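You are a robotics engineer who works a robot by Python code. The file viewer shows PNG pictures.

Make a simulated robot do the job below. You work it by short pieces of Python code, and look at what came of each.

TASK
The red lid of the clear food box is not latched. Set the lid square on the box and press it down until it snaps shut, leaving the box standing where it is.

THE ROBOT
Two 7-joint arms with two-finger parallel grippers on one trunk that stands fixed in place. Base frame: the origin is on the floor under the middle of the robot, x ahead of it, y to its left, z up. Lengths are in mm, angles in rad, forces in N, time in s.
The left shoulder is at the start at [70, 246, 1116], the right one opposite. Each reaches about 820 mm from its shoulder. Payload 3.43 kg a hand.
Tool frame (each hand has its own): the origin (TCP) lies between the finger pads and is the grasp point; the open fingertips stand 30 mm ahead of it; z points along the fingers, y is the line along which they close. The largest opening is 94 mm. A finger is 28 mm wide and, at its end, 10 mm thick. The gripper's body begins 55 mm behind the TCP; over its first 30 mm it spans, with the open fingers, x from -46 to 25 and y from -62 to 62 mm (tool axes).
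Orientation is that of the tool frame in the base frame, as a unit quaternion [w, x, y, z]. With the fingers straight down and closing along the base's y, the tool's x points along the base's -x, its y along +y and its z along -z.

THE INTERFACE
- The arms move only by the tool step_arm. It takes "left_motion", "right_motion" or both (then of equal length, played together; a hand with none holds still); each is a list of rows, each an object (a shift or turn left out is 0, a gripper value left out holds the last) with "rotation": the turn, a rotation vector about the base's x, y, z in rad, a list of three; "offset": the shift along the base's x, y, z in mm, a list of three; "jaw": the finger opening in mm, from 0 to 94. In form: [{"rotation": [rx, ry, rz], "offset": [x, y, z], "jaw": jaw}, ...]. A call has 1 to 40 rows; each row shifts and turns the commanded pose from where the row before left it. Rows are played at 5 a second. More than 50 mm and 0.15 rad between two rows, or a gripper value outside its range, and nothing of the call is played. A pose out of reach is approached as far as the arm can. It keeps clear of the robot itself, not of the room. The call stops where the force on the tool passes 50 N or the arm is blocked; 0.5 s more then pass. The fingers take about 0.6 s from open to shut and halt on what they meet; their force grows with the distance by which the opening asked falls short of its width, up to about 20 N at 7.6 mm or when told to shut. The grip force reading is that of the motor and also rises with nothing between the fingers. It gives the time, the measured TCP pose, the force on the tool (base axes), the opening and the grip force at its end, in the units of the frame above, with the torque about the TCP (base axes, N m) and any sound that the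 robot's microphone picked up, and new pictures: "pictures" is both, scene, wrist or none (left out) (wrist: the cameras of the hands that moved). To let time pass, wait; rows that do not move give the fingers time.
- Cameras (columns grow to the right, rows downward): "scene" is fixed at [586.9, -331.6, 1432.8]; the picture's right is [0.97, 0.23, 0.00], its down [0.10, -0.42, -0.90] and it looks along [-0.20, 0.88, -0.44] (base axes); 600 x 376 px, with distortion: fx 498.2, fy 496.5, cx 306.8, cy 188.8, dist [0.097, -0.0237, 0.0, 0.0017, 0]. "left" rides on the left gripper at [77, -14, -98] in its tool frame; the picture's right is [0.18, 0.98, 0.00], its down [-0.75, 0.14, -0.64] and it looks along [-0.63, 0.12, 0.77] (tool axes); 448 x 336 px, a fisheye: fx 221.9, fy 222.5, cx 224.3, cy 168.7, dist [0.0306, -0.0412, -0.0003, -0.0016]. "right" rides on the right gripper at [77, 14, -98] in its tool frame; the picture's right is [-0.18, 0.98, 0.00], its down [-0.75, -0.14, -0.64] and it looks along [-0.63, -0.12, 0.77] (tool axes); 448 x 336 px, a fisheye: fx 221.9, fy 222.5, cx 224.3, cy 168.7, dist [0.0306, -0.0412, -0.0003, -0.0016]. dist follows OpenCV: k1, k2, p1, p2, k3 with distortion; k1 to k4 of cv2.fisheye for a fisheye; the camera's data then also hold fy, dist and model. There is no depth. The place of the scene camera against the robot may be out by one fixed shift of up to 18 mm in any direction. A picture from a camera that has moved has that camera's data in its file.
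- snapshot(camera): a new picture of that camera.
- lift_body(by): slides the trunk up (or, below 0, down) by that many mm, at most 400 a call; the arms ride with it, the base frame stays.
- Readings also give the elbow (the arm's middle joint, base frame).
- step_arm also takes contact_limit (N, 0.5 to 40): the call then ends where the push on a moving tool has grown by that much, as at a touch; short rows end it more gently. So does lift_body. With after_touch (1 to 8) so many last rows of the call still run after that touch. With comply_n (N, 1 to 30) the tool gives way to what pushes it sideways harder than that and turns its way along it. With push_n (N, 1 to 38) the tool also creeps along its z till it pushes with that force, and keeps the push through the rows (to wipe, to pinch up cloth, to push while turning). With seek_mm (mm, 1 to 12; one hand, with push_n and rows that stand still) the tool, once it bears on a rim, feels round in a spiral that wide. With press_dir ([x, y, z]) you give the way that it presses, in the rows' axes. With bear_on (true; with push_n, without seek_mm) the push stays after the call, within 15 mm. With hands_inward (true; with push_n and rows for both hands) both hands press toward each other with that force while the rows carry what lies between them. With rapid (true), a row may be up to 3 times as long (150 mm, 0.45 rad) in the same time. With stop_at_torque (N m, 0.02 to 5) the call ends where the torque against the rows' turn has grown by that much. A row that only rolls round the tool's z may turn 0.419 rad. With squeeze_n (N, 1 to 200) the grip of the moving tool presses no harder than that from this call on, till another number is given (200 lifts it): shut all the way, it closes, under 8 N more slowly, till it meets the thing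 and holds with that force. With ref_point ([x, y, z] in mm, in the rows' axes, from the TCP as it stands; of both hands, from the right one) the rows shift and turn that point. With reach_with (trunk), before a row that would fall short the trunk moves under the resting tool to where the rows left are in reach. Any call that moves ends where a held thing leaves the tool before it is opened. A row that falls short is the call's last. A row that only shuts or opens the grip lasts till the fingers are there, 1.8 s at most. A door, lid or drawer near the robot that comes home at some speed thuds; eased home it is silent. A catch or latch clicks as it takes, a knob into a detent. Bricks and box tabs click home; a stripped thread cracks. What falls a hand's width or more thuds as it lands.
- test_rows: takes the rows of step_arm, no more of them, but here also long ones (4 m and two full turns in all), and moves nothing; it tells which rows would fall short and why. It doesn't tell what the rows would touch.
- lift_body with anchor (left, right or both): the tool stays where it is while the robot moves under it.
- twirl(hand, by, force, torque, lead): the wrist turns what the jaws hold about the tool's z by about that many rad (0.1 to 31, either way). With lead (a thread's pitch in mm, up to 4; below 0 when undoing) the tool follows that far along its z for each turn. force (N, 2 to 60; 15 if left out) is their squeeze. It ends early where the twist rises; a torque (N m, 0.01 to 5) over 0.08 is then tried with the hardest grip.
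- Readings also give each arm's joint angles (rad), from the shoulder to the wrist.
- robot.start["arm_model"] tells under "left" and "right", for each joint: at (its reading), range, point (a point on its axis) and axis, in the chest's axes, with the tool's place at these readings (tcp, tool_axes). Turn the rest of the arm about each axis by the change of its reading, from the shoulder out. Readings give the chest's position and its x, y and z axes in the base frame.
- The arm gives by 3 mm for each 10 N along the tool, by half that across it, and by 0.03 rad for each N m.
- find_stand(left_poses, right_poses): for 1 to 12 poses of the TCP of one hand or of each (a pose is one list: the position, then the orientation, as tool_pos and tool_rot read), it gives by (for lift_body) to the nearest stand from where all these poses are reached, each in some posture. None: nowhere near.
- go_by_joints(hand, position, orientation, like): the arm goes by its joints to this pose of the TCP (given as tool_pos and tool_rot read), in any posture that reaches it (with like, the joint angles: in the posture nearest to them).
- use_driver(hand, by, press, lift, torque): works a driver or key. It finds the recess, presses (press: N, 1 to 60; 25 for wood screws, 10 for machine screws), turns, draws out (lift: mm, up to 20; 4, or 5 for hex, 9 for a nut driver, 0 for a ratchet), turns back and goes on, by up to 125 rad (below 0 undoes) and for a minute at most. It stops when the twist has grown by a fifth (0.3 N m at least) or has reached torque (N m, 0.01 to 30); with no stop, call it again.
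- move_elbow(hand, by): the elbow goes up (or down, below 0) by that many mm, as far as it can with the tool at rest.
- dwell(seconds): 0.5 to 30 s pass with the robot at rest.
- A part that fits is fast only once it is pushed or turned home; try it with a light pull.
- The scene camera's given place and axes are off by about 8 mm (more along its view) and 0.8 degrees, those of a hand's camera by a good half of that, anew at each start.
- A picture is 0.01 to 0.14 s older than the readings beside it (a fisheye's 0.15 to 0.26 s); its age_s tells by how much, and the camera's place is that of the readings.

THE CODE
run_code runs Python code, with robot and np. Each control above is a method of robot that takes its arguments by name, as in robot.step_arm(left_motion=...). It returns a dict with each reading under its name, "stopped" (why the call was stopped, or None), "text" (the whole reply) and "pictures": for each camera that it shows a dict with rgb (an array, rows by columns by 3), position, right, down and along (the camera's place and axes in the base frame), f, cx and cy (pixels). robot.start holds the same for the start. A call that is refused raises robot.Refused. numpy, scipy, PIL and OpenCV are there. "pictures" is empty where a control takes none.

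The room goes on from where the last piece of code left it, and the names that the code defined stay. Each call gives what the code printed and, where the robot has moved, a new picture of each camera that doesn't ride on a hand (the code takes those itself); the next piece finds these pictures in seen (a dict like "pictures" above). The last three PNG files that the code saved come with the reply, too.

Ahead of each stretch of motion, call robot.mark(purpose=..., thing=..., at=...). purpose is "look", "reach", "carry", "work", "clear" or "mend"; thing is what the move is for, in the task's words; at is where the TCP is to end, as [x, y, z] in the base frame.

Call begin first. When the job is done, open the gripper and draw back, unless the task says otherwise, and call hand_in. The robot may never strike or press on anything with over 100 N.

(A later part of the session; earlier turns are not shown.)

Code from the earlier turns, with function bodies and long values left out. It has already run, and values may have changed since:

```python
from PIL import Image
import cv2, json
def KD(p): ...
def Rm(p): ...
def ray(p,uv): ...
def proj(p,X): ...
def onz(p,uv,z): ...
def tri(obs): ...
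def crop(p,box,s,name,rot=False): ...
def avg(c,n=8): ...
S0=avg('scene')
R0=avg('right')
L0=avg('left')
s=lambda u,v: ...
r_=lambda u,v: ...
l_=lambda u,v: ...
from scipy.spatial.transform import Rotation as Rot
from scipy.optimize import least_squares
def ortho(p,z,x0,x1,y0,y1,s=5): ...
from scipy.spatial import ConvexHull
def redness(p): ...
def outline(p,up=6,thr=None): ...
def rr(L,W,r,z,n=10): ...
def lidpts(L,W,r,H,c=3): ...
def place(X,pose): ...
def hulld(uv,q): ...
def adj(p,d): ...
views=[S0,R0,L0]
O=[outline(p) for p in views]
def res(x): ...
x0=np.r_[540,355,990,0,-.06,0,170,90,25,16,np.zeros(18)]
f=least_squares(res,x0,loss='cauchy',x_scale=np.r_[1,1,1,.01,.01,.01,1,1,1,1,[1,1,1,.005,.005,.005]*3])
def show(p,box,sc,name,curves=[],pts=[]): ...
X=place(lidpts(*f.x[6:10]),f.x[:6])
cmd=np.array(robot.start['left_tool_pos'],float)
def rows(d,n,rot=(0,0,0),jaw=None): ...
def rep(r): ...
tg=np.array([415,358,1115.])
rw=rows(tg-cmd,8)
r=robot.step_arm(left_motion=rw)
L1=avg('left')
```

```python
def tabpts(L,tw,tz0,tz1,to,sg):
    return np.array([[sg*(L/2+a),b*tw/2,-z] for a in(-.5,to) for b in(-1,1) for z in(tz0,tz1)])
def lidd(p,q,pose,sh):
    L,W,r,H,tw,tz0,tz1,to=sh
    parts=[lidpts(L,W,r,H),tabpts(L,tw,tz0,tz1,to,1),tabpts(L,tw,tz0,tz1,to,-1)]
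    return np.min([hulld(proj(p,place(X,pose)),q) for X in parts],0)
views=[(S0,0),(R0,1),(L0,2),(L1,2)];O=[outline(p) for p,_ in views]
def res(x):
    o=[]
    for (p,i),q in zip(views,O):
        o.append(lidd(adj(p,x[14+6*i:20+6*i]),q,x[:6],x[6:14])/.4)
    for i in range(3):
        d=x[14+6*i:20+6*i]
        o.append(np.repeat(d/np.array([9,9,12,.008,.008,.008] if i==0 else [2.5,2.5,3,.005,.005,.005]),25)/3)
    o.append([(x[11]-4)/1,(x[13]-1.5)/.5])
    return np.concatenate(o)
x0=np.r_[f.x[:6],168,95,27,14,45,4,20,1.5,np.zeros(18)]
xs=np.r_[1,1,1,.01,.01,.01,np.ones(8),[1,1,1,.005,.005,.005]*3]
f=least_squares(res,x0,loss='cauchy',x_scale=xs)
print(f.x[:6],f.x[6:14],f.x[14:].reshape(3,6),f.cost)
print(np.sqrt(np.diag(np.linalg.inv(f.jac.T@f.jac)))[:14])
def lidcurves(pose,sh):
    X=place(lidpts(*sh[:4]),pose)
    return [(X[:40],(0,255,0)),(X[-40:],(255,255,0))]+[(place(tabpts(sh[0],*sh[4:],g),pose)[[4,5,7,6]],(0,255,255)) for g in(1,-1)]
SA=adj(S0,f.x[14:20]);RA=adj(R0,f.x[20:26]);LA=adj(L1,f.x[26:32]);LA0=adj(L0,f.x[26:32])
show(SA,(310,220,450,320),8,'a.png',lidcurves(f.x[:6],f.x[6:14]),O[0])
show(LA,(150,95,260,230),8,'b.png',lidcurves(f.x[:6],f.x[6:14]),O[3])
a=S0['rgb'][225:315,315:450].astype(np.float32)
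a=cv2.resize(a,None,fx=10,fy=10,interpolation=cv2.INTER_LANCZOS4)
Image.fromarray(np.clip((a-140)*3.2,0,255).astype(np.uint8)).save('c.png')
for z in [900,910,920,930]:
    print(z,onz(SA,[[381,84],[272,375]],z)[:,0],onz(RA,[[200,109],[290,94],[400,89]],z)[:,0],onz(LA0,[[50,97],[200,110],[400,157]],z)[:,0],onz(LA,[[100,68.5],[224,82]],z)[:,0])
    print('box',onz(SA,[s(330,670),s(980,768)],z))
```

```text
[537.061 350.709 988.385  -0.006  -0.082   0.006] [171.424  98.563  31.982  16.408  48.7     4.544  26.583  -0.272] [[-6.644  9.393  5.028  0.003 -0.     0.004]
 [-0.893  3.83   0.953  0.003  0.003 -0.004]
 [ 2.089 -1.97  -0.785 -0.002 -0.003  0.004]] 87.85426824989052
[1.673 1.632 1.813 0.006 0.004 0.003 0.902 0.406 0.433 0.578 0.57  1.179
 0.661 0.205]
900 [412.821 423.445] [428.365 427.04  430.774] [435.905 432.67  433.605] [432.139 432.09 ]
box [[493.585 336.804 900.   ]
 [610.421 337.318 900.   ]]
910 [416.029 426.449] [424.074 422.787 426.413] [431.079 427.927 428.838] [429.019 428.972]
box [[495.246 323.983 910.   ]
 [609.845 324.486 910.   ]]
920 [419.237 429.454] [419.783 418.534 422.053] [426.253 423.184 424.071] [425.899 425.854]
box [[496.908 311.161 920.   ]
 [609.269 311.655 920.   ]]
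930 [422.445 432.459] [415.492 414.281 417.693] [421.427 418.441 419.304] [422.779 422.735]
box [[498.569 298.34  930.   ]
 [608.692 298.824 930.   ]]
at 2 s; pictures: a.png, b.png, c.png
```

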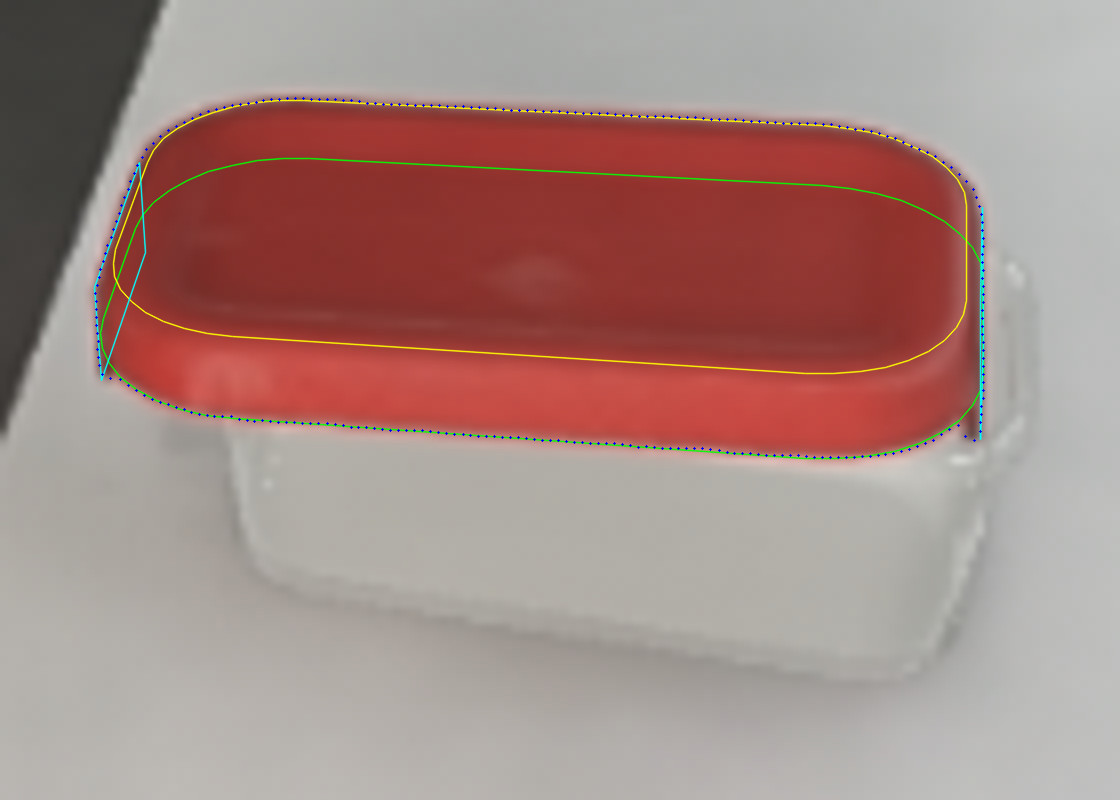

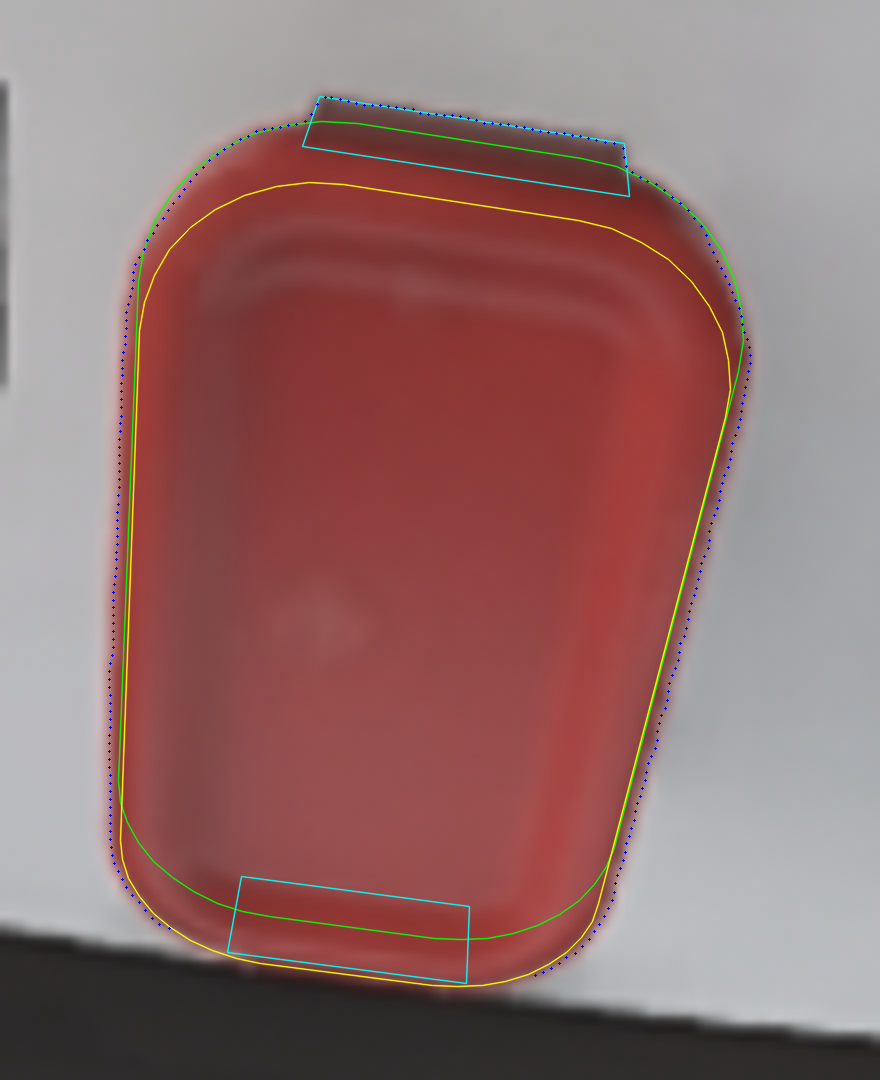

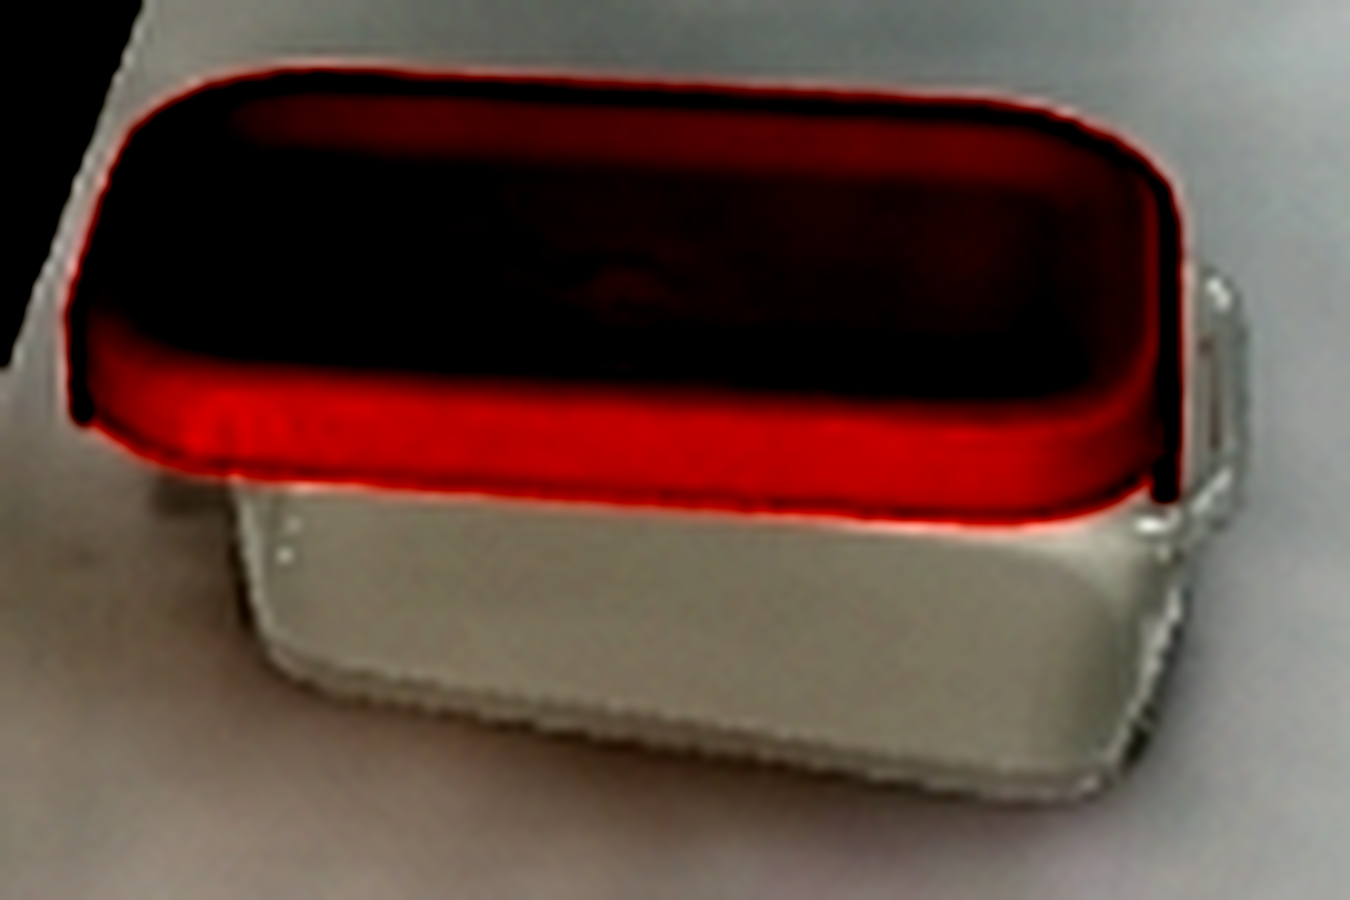

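```python
cmd=tg.copy()
tg=np.array([427,350.5,994.])
robot.mark(purpose='reach',thing='red lid',at=list(tg))
r=robot.step_arm(left_motion=rows(tg-cmd,8,jaw=(94,22))); rep(r); cmd=tg.copy()
L2=avg('left');S2=avg('scene')
cal=f.x.copy()
LA2=adj(L2,cal[26:32]);SA2=adj(S2,cal[14:20])
tp=np.array(r['left_tool_pos'])
def fing(tp,w): return [(np.array([[-14,y,-30],[14,y,-30],[14,y,0],[-14,y,0]])+tp,(255,0,255)) for y in(-w/2-10,w/2)]
show(SA2,(280,190,450,320),7,'a.png',lidcurves(cal[:6],cal[6:14])+fing(tp,22))
show(LA2,(90,60,350,250),5,'b.png',lidcurves(cal[:6],cal[6:14])+fing(tp,22))
```

```text
{'stopped': None, 'time_s': 4.1, 'left_tool_pos': [428.0, 351.9, 993.2], 'left_tool_rot': [0.0, 0.0, 1.0, 0.0], 'left_ft_force': [0.8, 0.0, -0.3], 'left_wrist_torque': [0.03, 0.0, 0.0], 'left_gripper_width': 22.3, 'left_finger_force': 0.0, 'left_elbow': [198.4, 195.7, 1370.7]}
5.143144584639153
0.6949922759977315
at 4 s; pictures: scene, a.png, b.png
```

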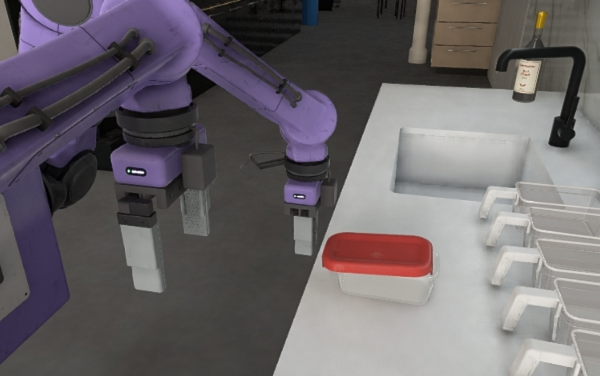

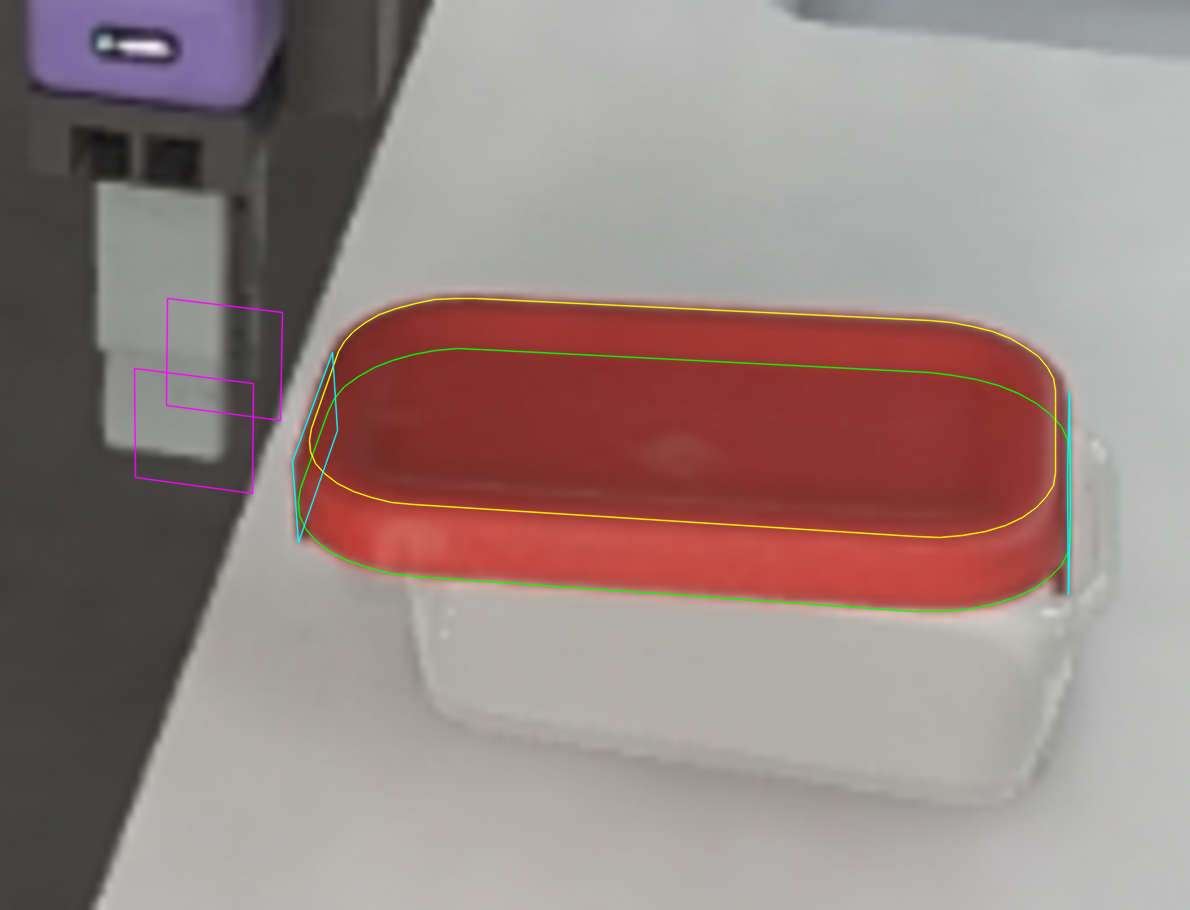

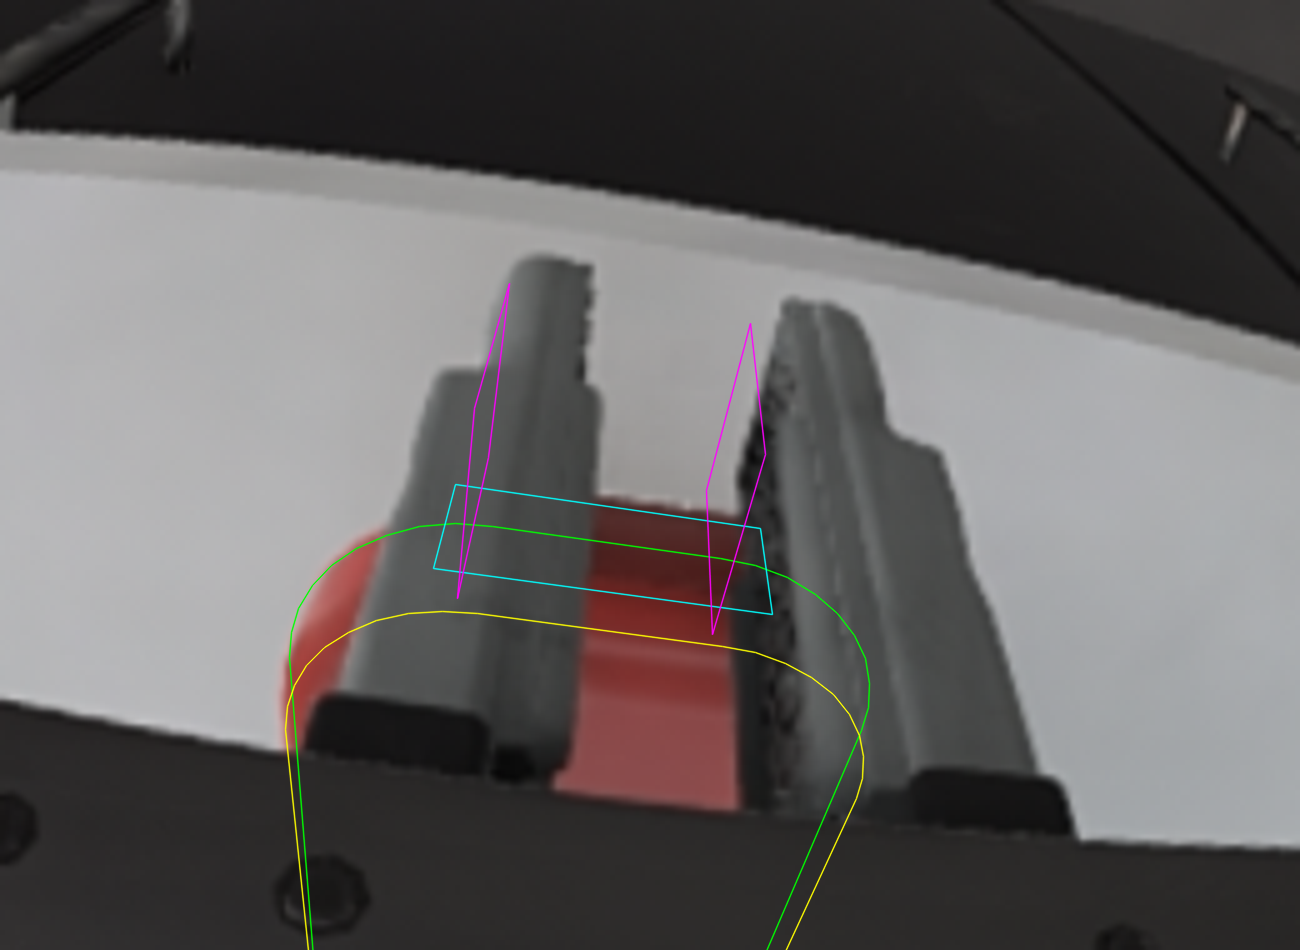

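```python
tp1=np.array([415.3,359.4,1114.2]);tp2=tp.copy();tr=np.array(robot.start['right_tool_pos'])
A=lambda *a:np.array(a,float)
marks=[(S2,0,tp2+A(-14,-21.15,-30),A(105,446)/7+A(280,190)-.5),(S2,0,tp2+A(14,-21.15,-30),A(222,462)/7+A(280,190)-.5),
(L2,2,tp2+A(-14,-11.15,-30),A(594,265)/5+A(90,60)-.5),(L2,2,tp2+A(-14,11.15,-30),A(785,297)/5+A(90,60)-.5),
(L1,2,tp1+A(-14,-47,-30),A(452,316)/3-.5),(L1,2,tp1+A(-14,47,-30),A(903,391)/3-.5),(L1,2,tp1+A(14,-47,-30),A(450,425)/3-.5),(L1,2,tp1+A(14,47,-30),A(862,487)/3-.5),
(R0,1,tr+A(-14,-47,-30),A(300,252)/2-.5),(R0,1,tr+A(-14,47,-30),A(600,196)/2-.5),(R0,1,tr+A(14,-47,-30),A(326,315)/2-.5),(R0,1,tr+A(14,47,-30),A(601,268)/2-.5)]
for p,i,X,uv in marks: print(i,proj(p,X)[0]-uv)
views=[(S0,0),(R0,1),(L0,2),(L1,2),(L2,2)];O=[outline(p) for p,_ in views[:4]]
O.append(np.array([[620,497],[660,503],[700,509],[360,540],[330,566],[305,605],[287,655],[281,700],[283,735]]*3)/5+A(90,60)-.5)
def res2(x):
    return np.concatenate([res(x)]+[np.repeat((proj(adj(p,x[14+6*i:20+6*i]),X)[0]-uv)/1.,16) for p,i,X,uv in marks])
f=least_squares(res2,cal,loss='soft_l1',x_scale=xs)
print(f.x[:6],f.x[6:14],f.x[14:].reshape(3,6),f.cost)
for p,i,X,uv in marks: print(i,proj(adj(p,f.x[14+6*i:20+6*i]),X)[0]-uv)
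cal=f.x.copy()
LA2=adj(L2,cal[26:32]);SA2=adj(S2,cal[14:20])
show(SA2,(280,190,450,320),7,'a.png',lidcurves(cal[:6],cal[6:14])+fing(tp,22))
show(LA2,(90,60,350,250),5,'b.png',lidcurves(cal[:6],cal[6:14])+fing(tp,22))
show(adj(L1,cal[26:32]),(150,95,260,230),8,'c.png',lidcurves(f.x[:6],f.x[6:14]),O[3])
```

```text
0 [ 0.709 11.156]
0 [ 0.631 11.092]
2 [1.653 2.391]
2 [-2.927  1.678]
2 [5.268 3.063]
2 [-6.554  1.473]
2 [5.356 2.229]
2 [-6.022  0.802]
1 [2.827 6.552]
1 [-6.32  10.833]
1 [3.3   6.787]
1 [-6.323 10.902]
[545.045 350.13  979.471  -0.02   -0.077   0.003] [169.336  98.511  30.793  17.652  49.005   3.233  27.665   0.461] [[-2.431 19.731  7.698  0.001 -0.005 -0.003]
 [ 0.064  3.59  10.105  0.004  0.009 -0.006]
 [-1.411  0.096 10.9   -0.007 -0.007 -0.002]] 345.5898068010322
0 [-0.451 -0.623]
0 [-0.367 -0.813]
2 [ 1.151 -0.595]
2 [-0.816 -0.793]
2 [ 0.486 -0.375]
2 [-1.144 -0.012]
2 [0.751 1.82 ]
2 [-1.936  1.602]
1 [-0.322 -1.85 ]
1 [-0.274 -0.693]
1 [1.441 0.861]
1 [-0.147  2.529]
at 4 s; pictures: a.png, b.png, c.png
```

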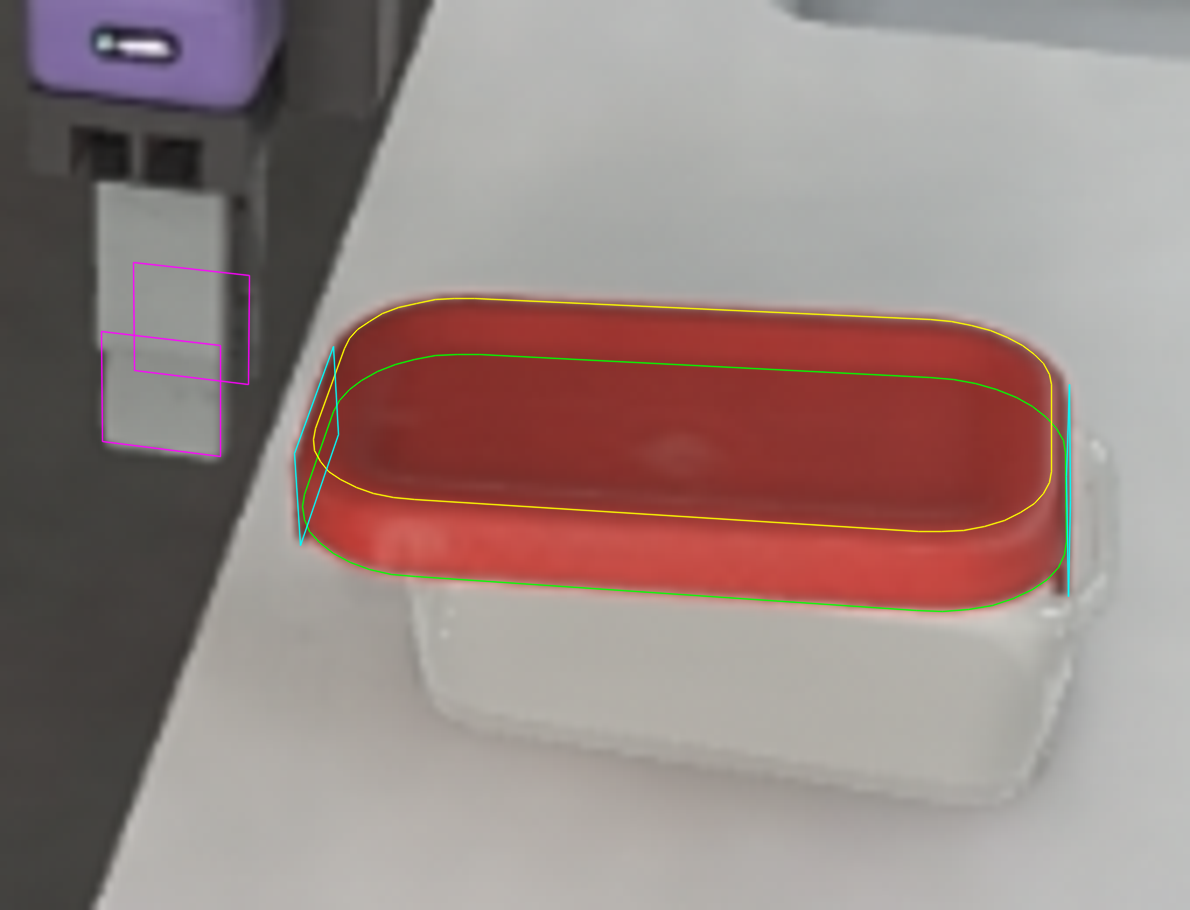

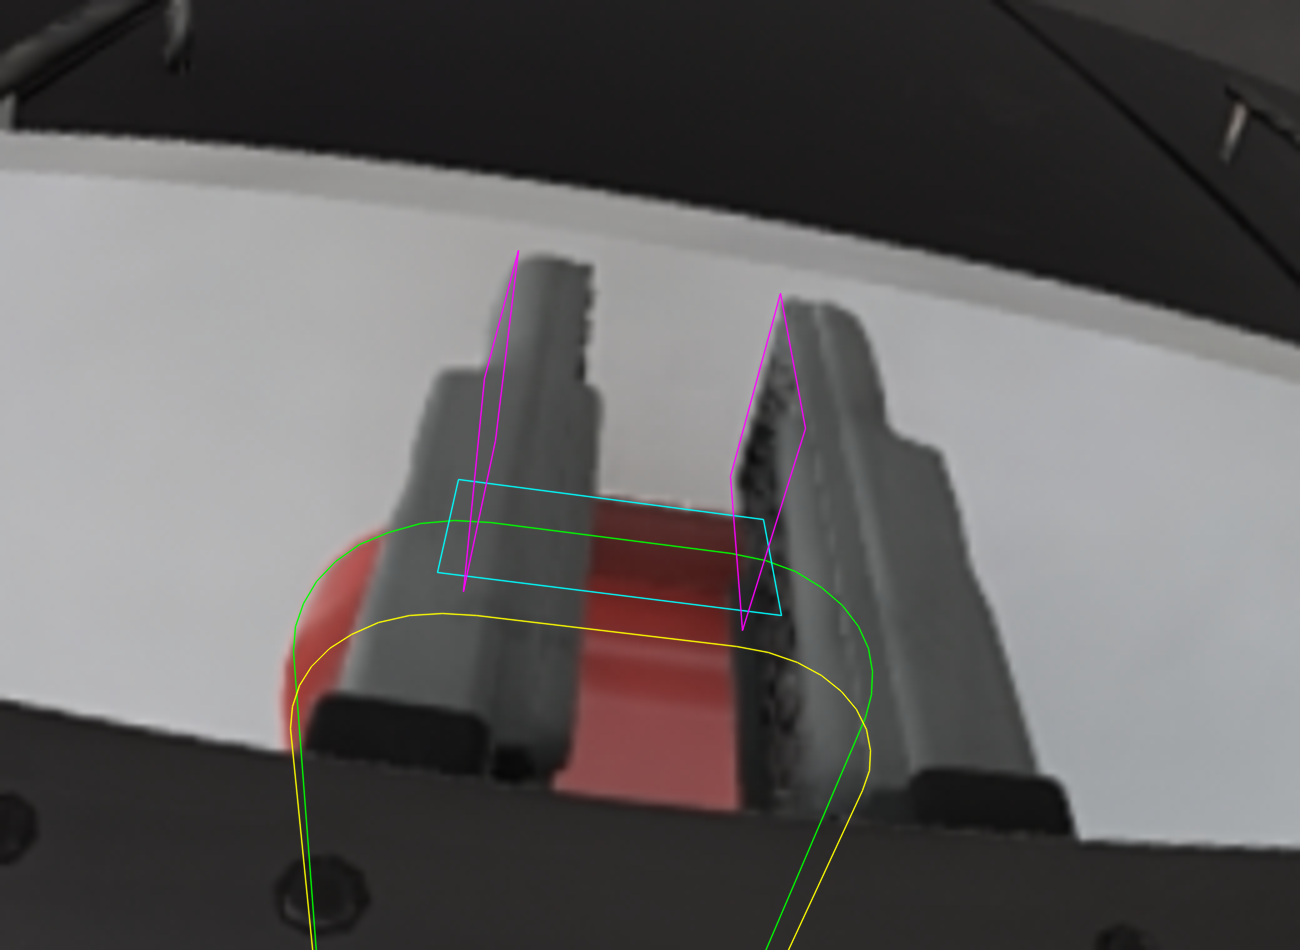

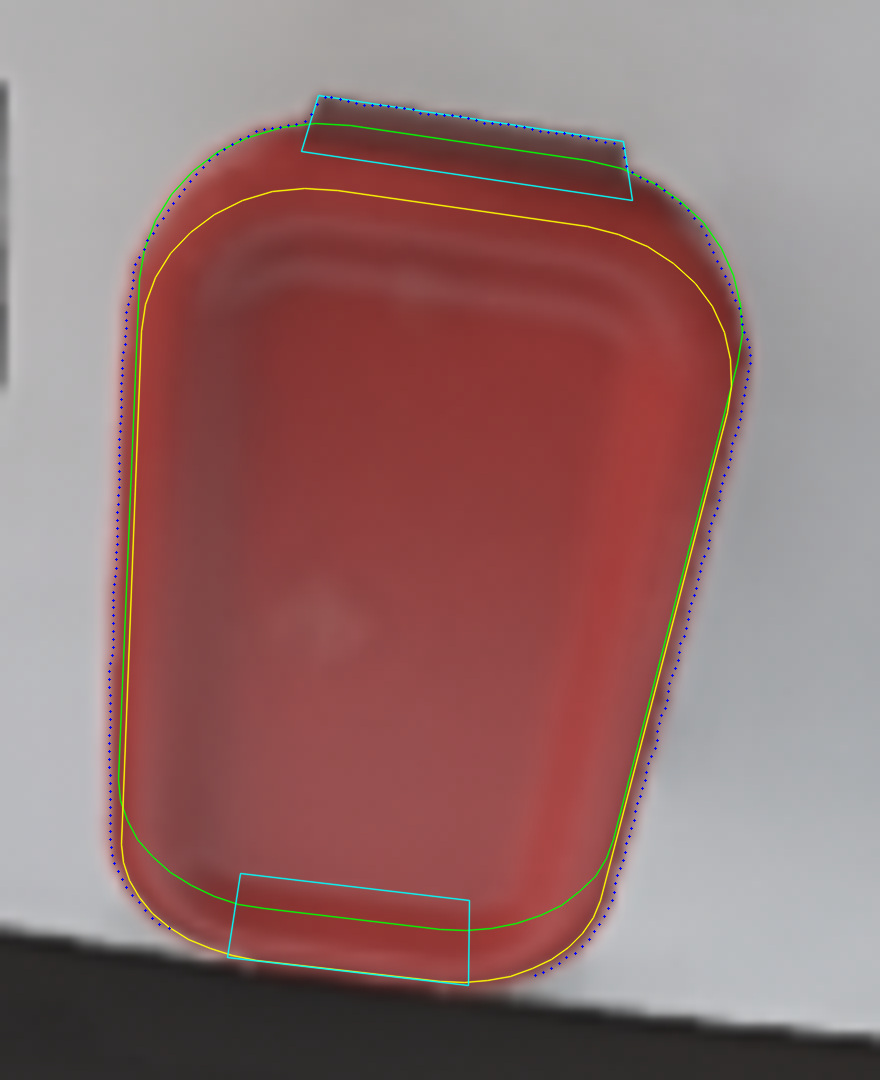

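```python
robot.mark(purpose='work',thing='red lid',at=[452,350.5,985])
rw=[{'offset':o} for o in ([2,-.3,-2],[3,-.5,-3],[4,-.5,-2],[4,-.2,-1],[3,0,0],[2,0,0],[2,0,0],[2,0,0],[2,0,0])]
r=robot.step_arm(left_motion=rw,contact_limit=5); rep(r); print(r['text'])
S3=avg('scene');L3=avg('left')
show(adj(S3,cal[14:20]),(280,190,450,320),7,'a.png',lidcurves(cal[:6],cal[6:14]))
def enh(p,name):
    a=p['rgb'][225:315,315:450].astype(np.float32)
    a=cv2.resize(a,None,fx=10,fy=10,interpolation=cv2.INTER_LANCZOS4)
    Image.fromarray(np.clip((a-140)*3.2,0,255).astype(np.uint8)).save(name)
enh(S3,'b.png')
show(adj(L3,cal[26:32]),(90,60,350,250),5,'c.png',lidcurves(cal[:6],cal[6:14]))
```

```text
{'stopped': None, 'time_s': 6.5, 'left_tool_pos': [450.6, 350.3, 986.7], 'left_tool_rot': [0.0, 0.0, 1.0, 0.001], 'left_ft_force': [0.8, 0.0, -0.6], 'left_wrist_torque': [0.0, 0.02, 0.03], 'left_gripper_width': 22.3, 'left_finger_force': 0.0, 'left_elbow': [216.7, 198.4, 1366.2]}
time_s: 6.5
left_tool_pos: [450.6, 350.3, 986.7]
left_tool_rot: [0.0, 0.0, 1.0, 0.001]
left_ft_force: [0.8, 0.0, -0.6]
left_wrist_torque: [0.0, 0.02, 0.03]
left_gripper_width: 22.3
left_finger_force: 0.0
left_joint angles: [2.702, -0.206, -0.429, 1.955, 0.742, -1.056, -0.335]
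left_elbow: [216.7, 198.4, 1366.2]
right_tool_pos: [352.8, 65.5, 1150.4]
right_tool_rot: [0.0, 0.0, 1.0, 0.0]
right_ft_force: [0.0, -0.3, -0.8]
right_wrist_torque: [0.0, 0.0, 0.0]
right_gripper_width: 94.1
right_finger_force: 0.0
right_joint angles: [2.126, 0.154, 1.681, 1.611, 1.396, 2.136, -2.346]
right_elbow: [314.3, -263.0, 1272.6]
left joints allow a turn about the tool's z of: [4.014, -0.524]
trunk travel left (down, up): [-696.0, 144.0]
chest position: [-0.1, -0.1, 1116.2]
chest axes: [[1.0, 0.0, -0.0001], [0.0, 1.0, 0.0], [0.0001, 0.0, 1.0]]
0.6951978245128178
5.447495398045029
at 7 s; pictures: scene, a.png, b.png, c.png
```

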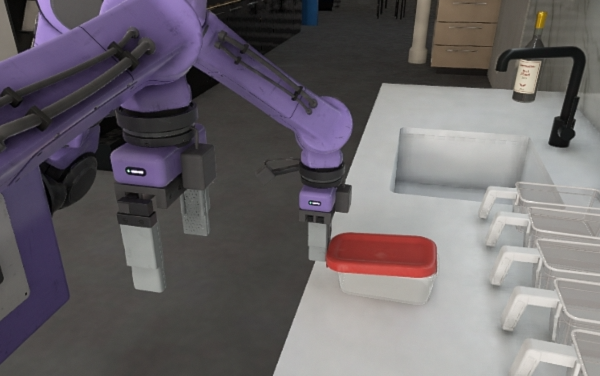

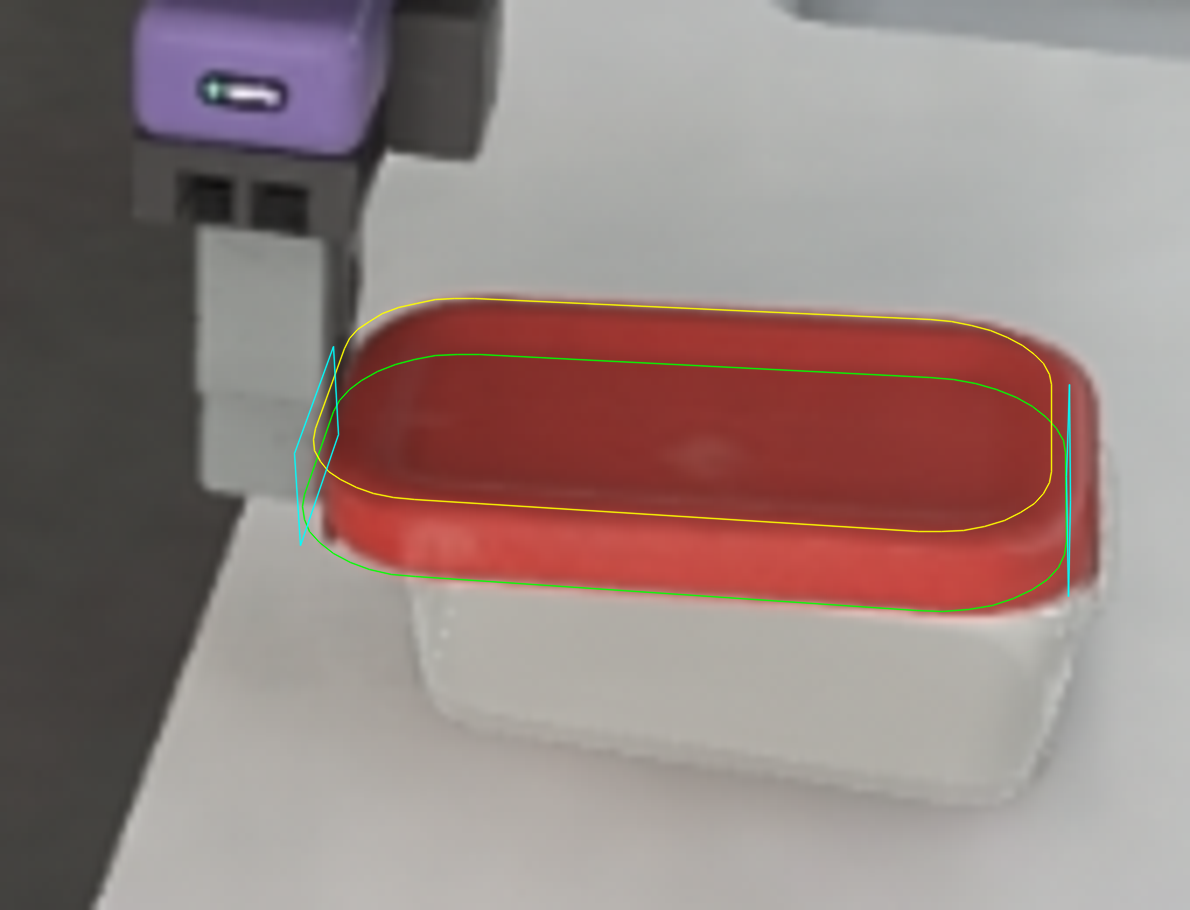

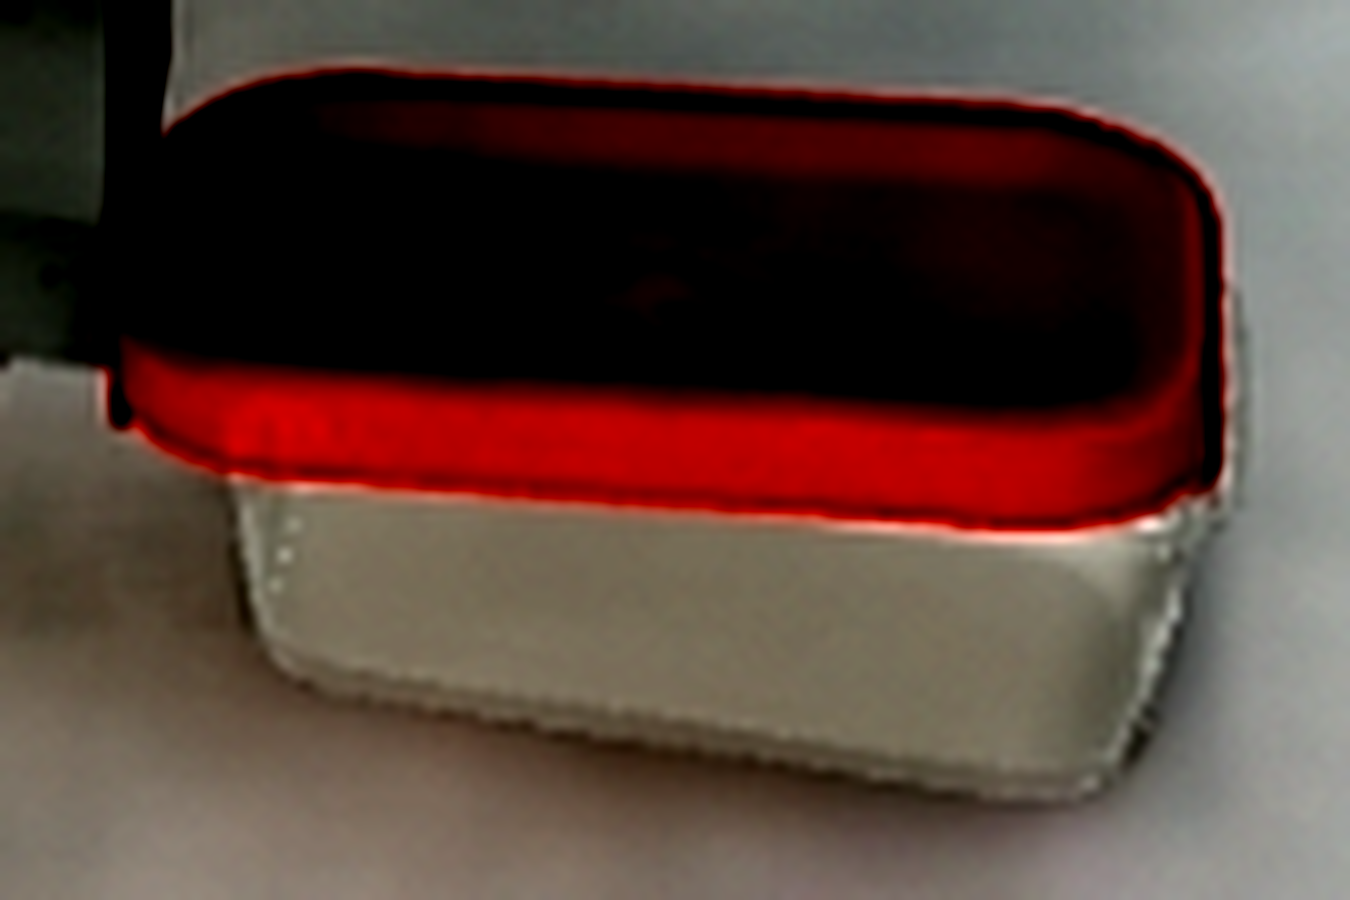

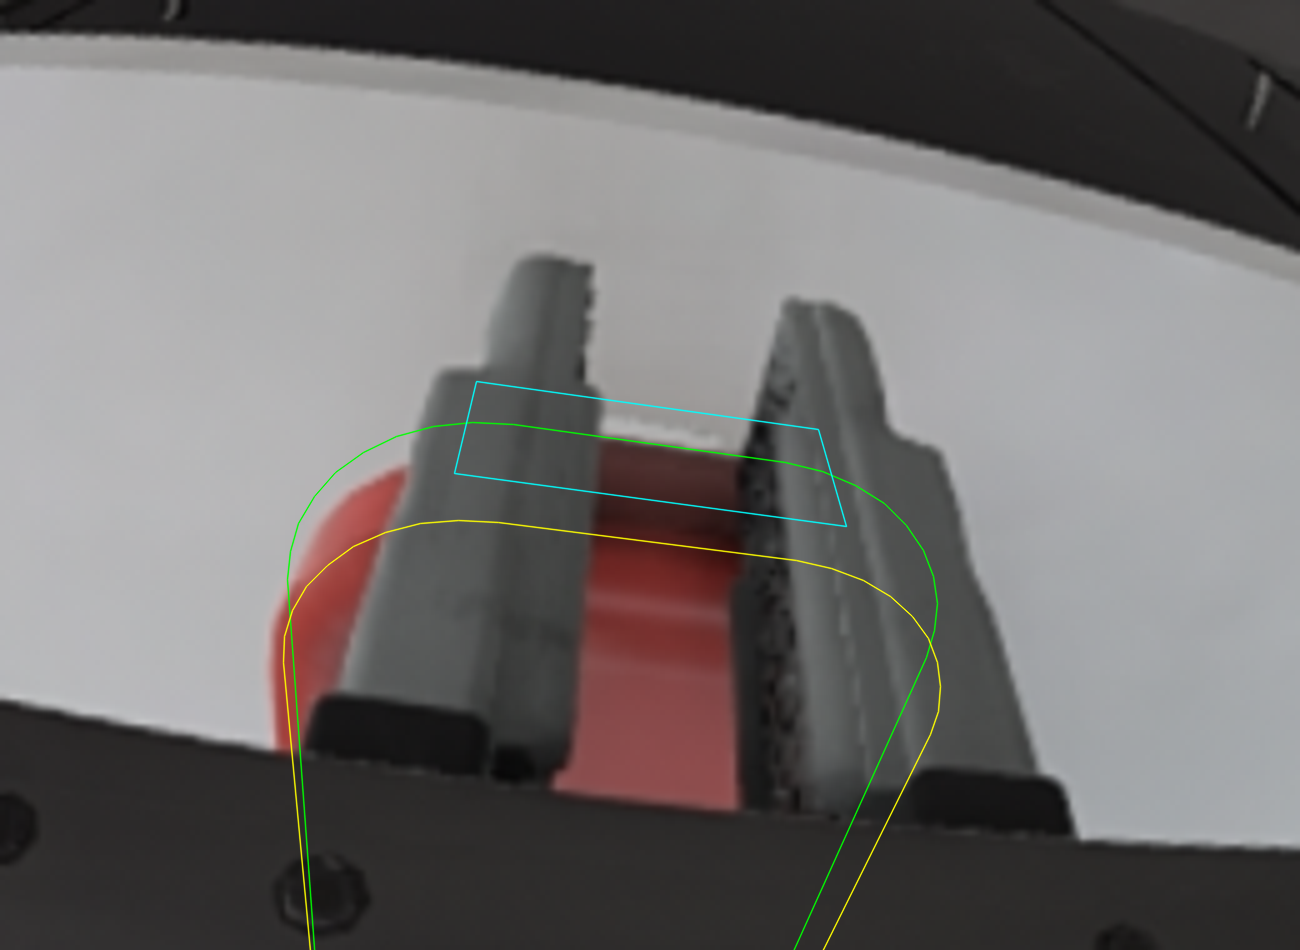

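```python
robot.mark(purpose='work',thing='red lid',at=[458,350.3,986.5])
rw=[{'offset':[1.5,0,0]}]*5
r=robot.step_arm(left_motion=rw,contact_limit=5); rep(r)
S4=avg('scene');L4=avg('left')
show(adj(S4,cal[14:20]),(280,190,450,320),7,'a.png',lidcurves(cal[:6],cal[6:14]))
enh(S4,'b.png')
show(adj(L4,cal[26:32]),(90,60,350,250),5,'c.png')
```

```text
{'stopped': None, 'time_s': 7.8, 'left_tool_pos': [458.3, 350.7, 987.1], 'left_tool_rot': [0.0, 0.0, 1.0, 0.0], 'left_ft_force': [-0.7, -0.3, 0.5], 'left_wrist_torque': [-0.03, -0.02, -0.02], 'left_gripper_width': 22.3, 'left_finger_force': 0.0, 'left_elbow': [219.5, 201.5, 1360.0]}
0.6951380381607222
2.902280337410947
at 8 s; pictures: scene, a.png, b.png, c.png
```

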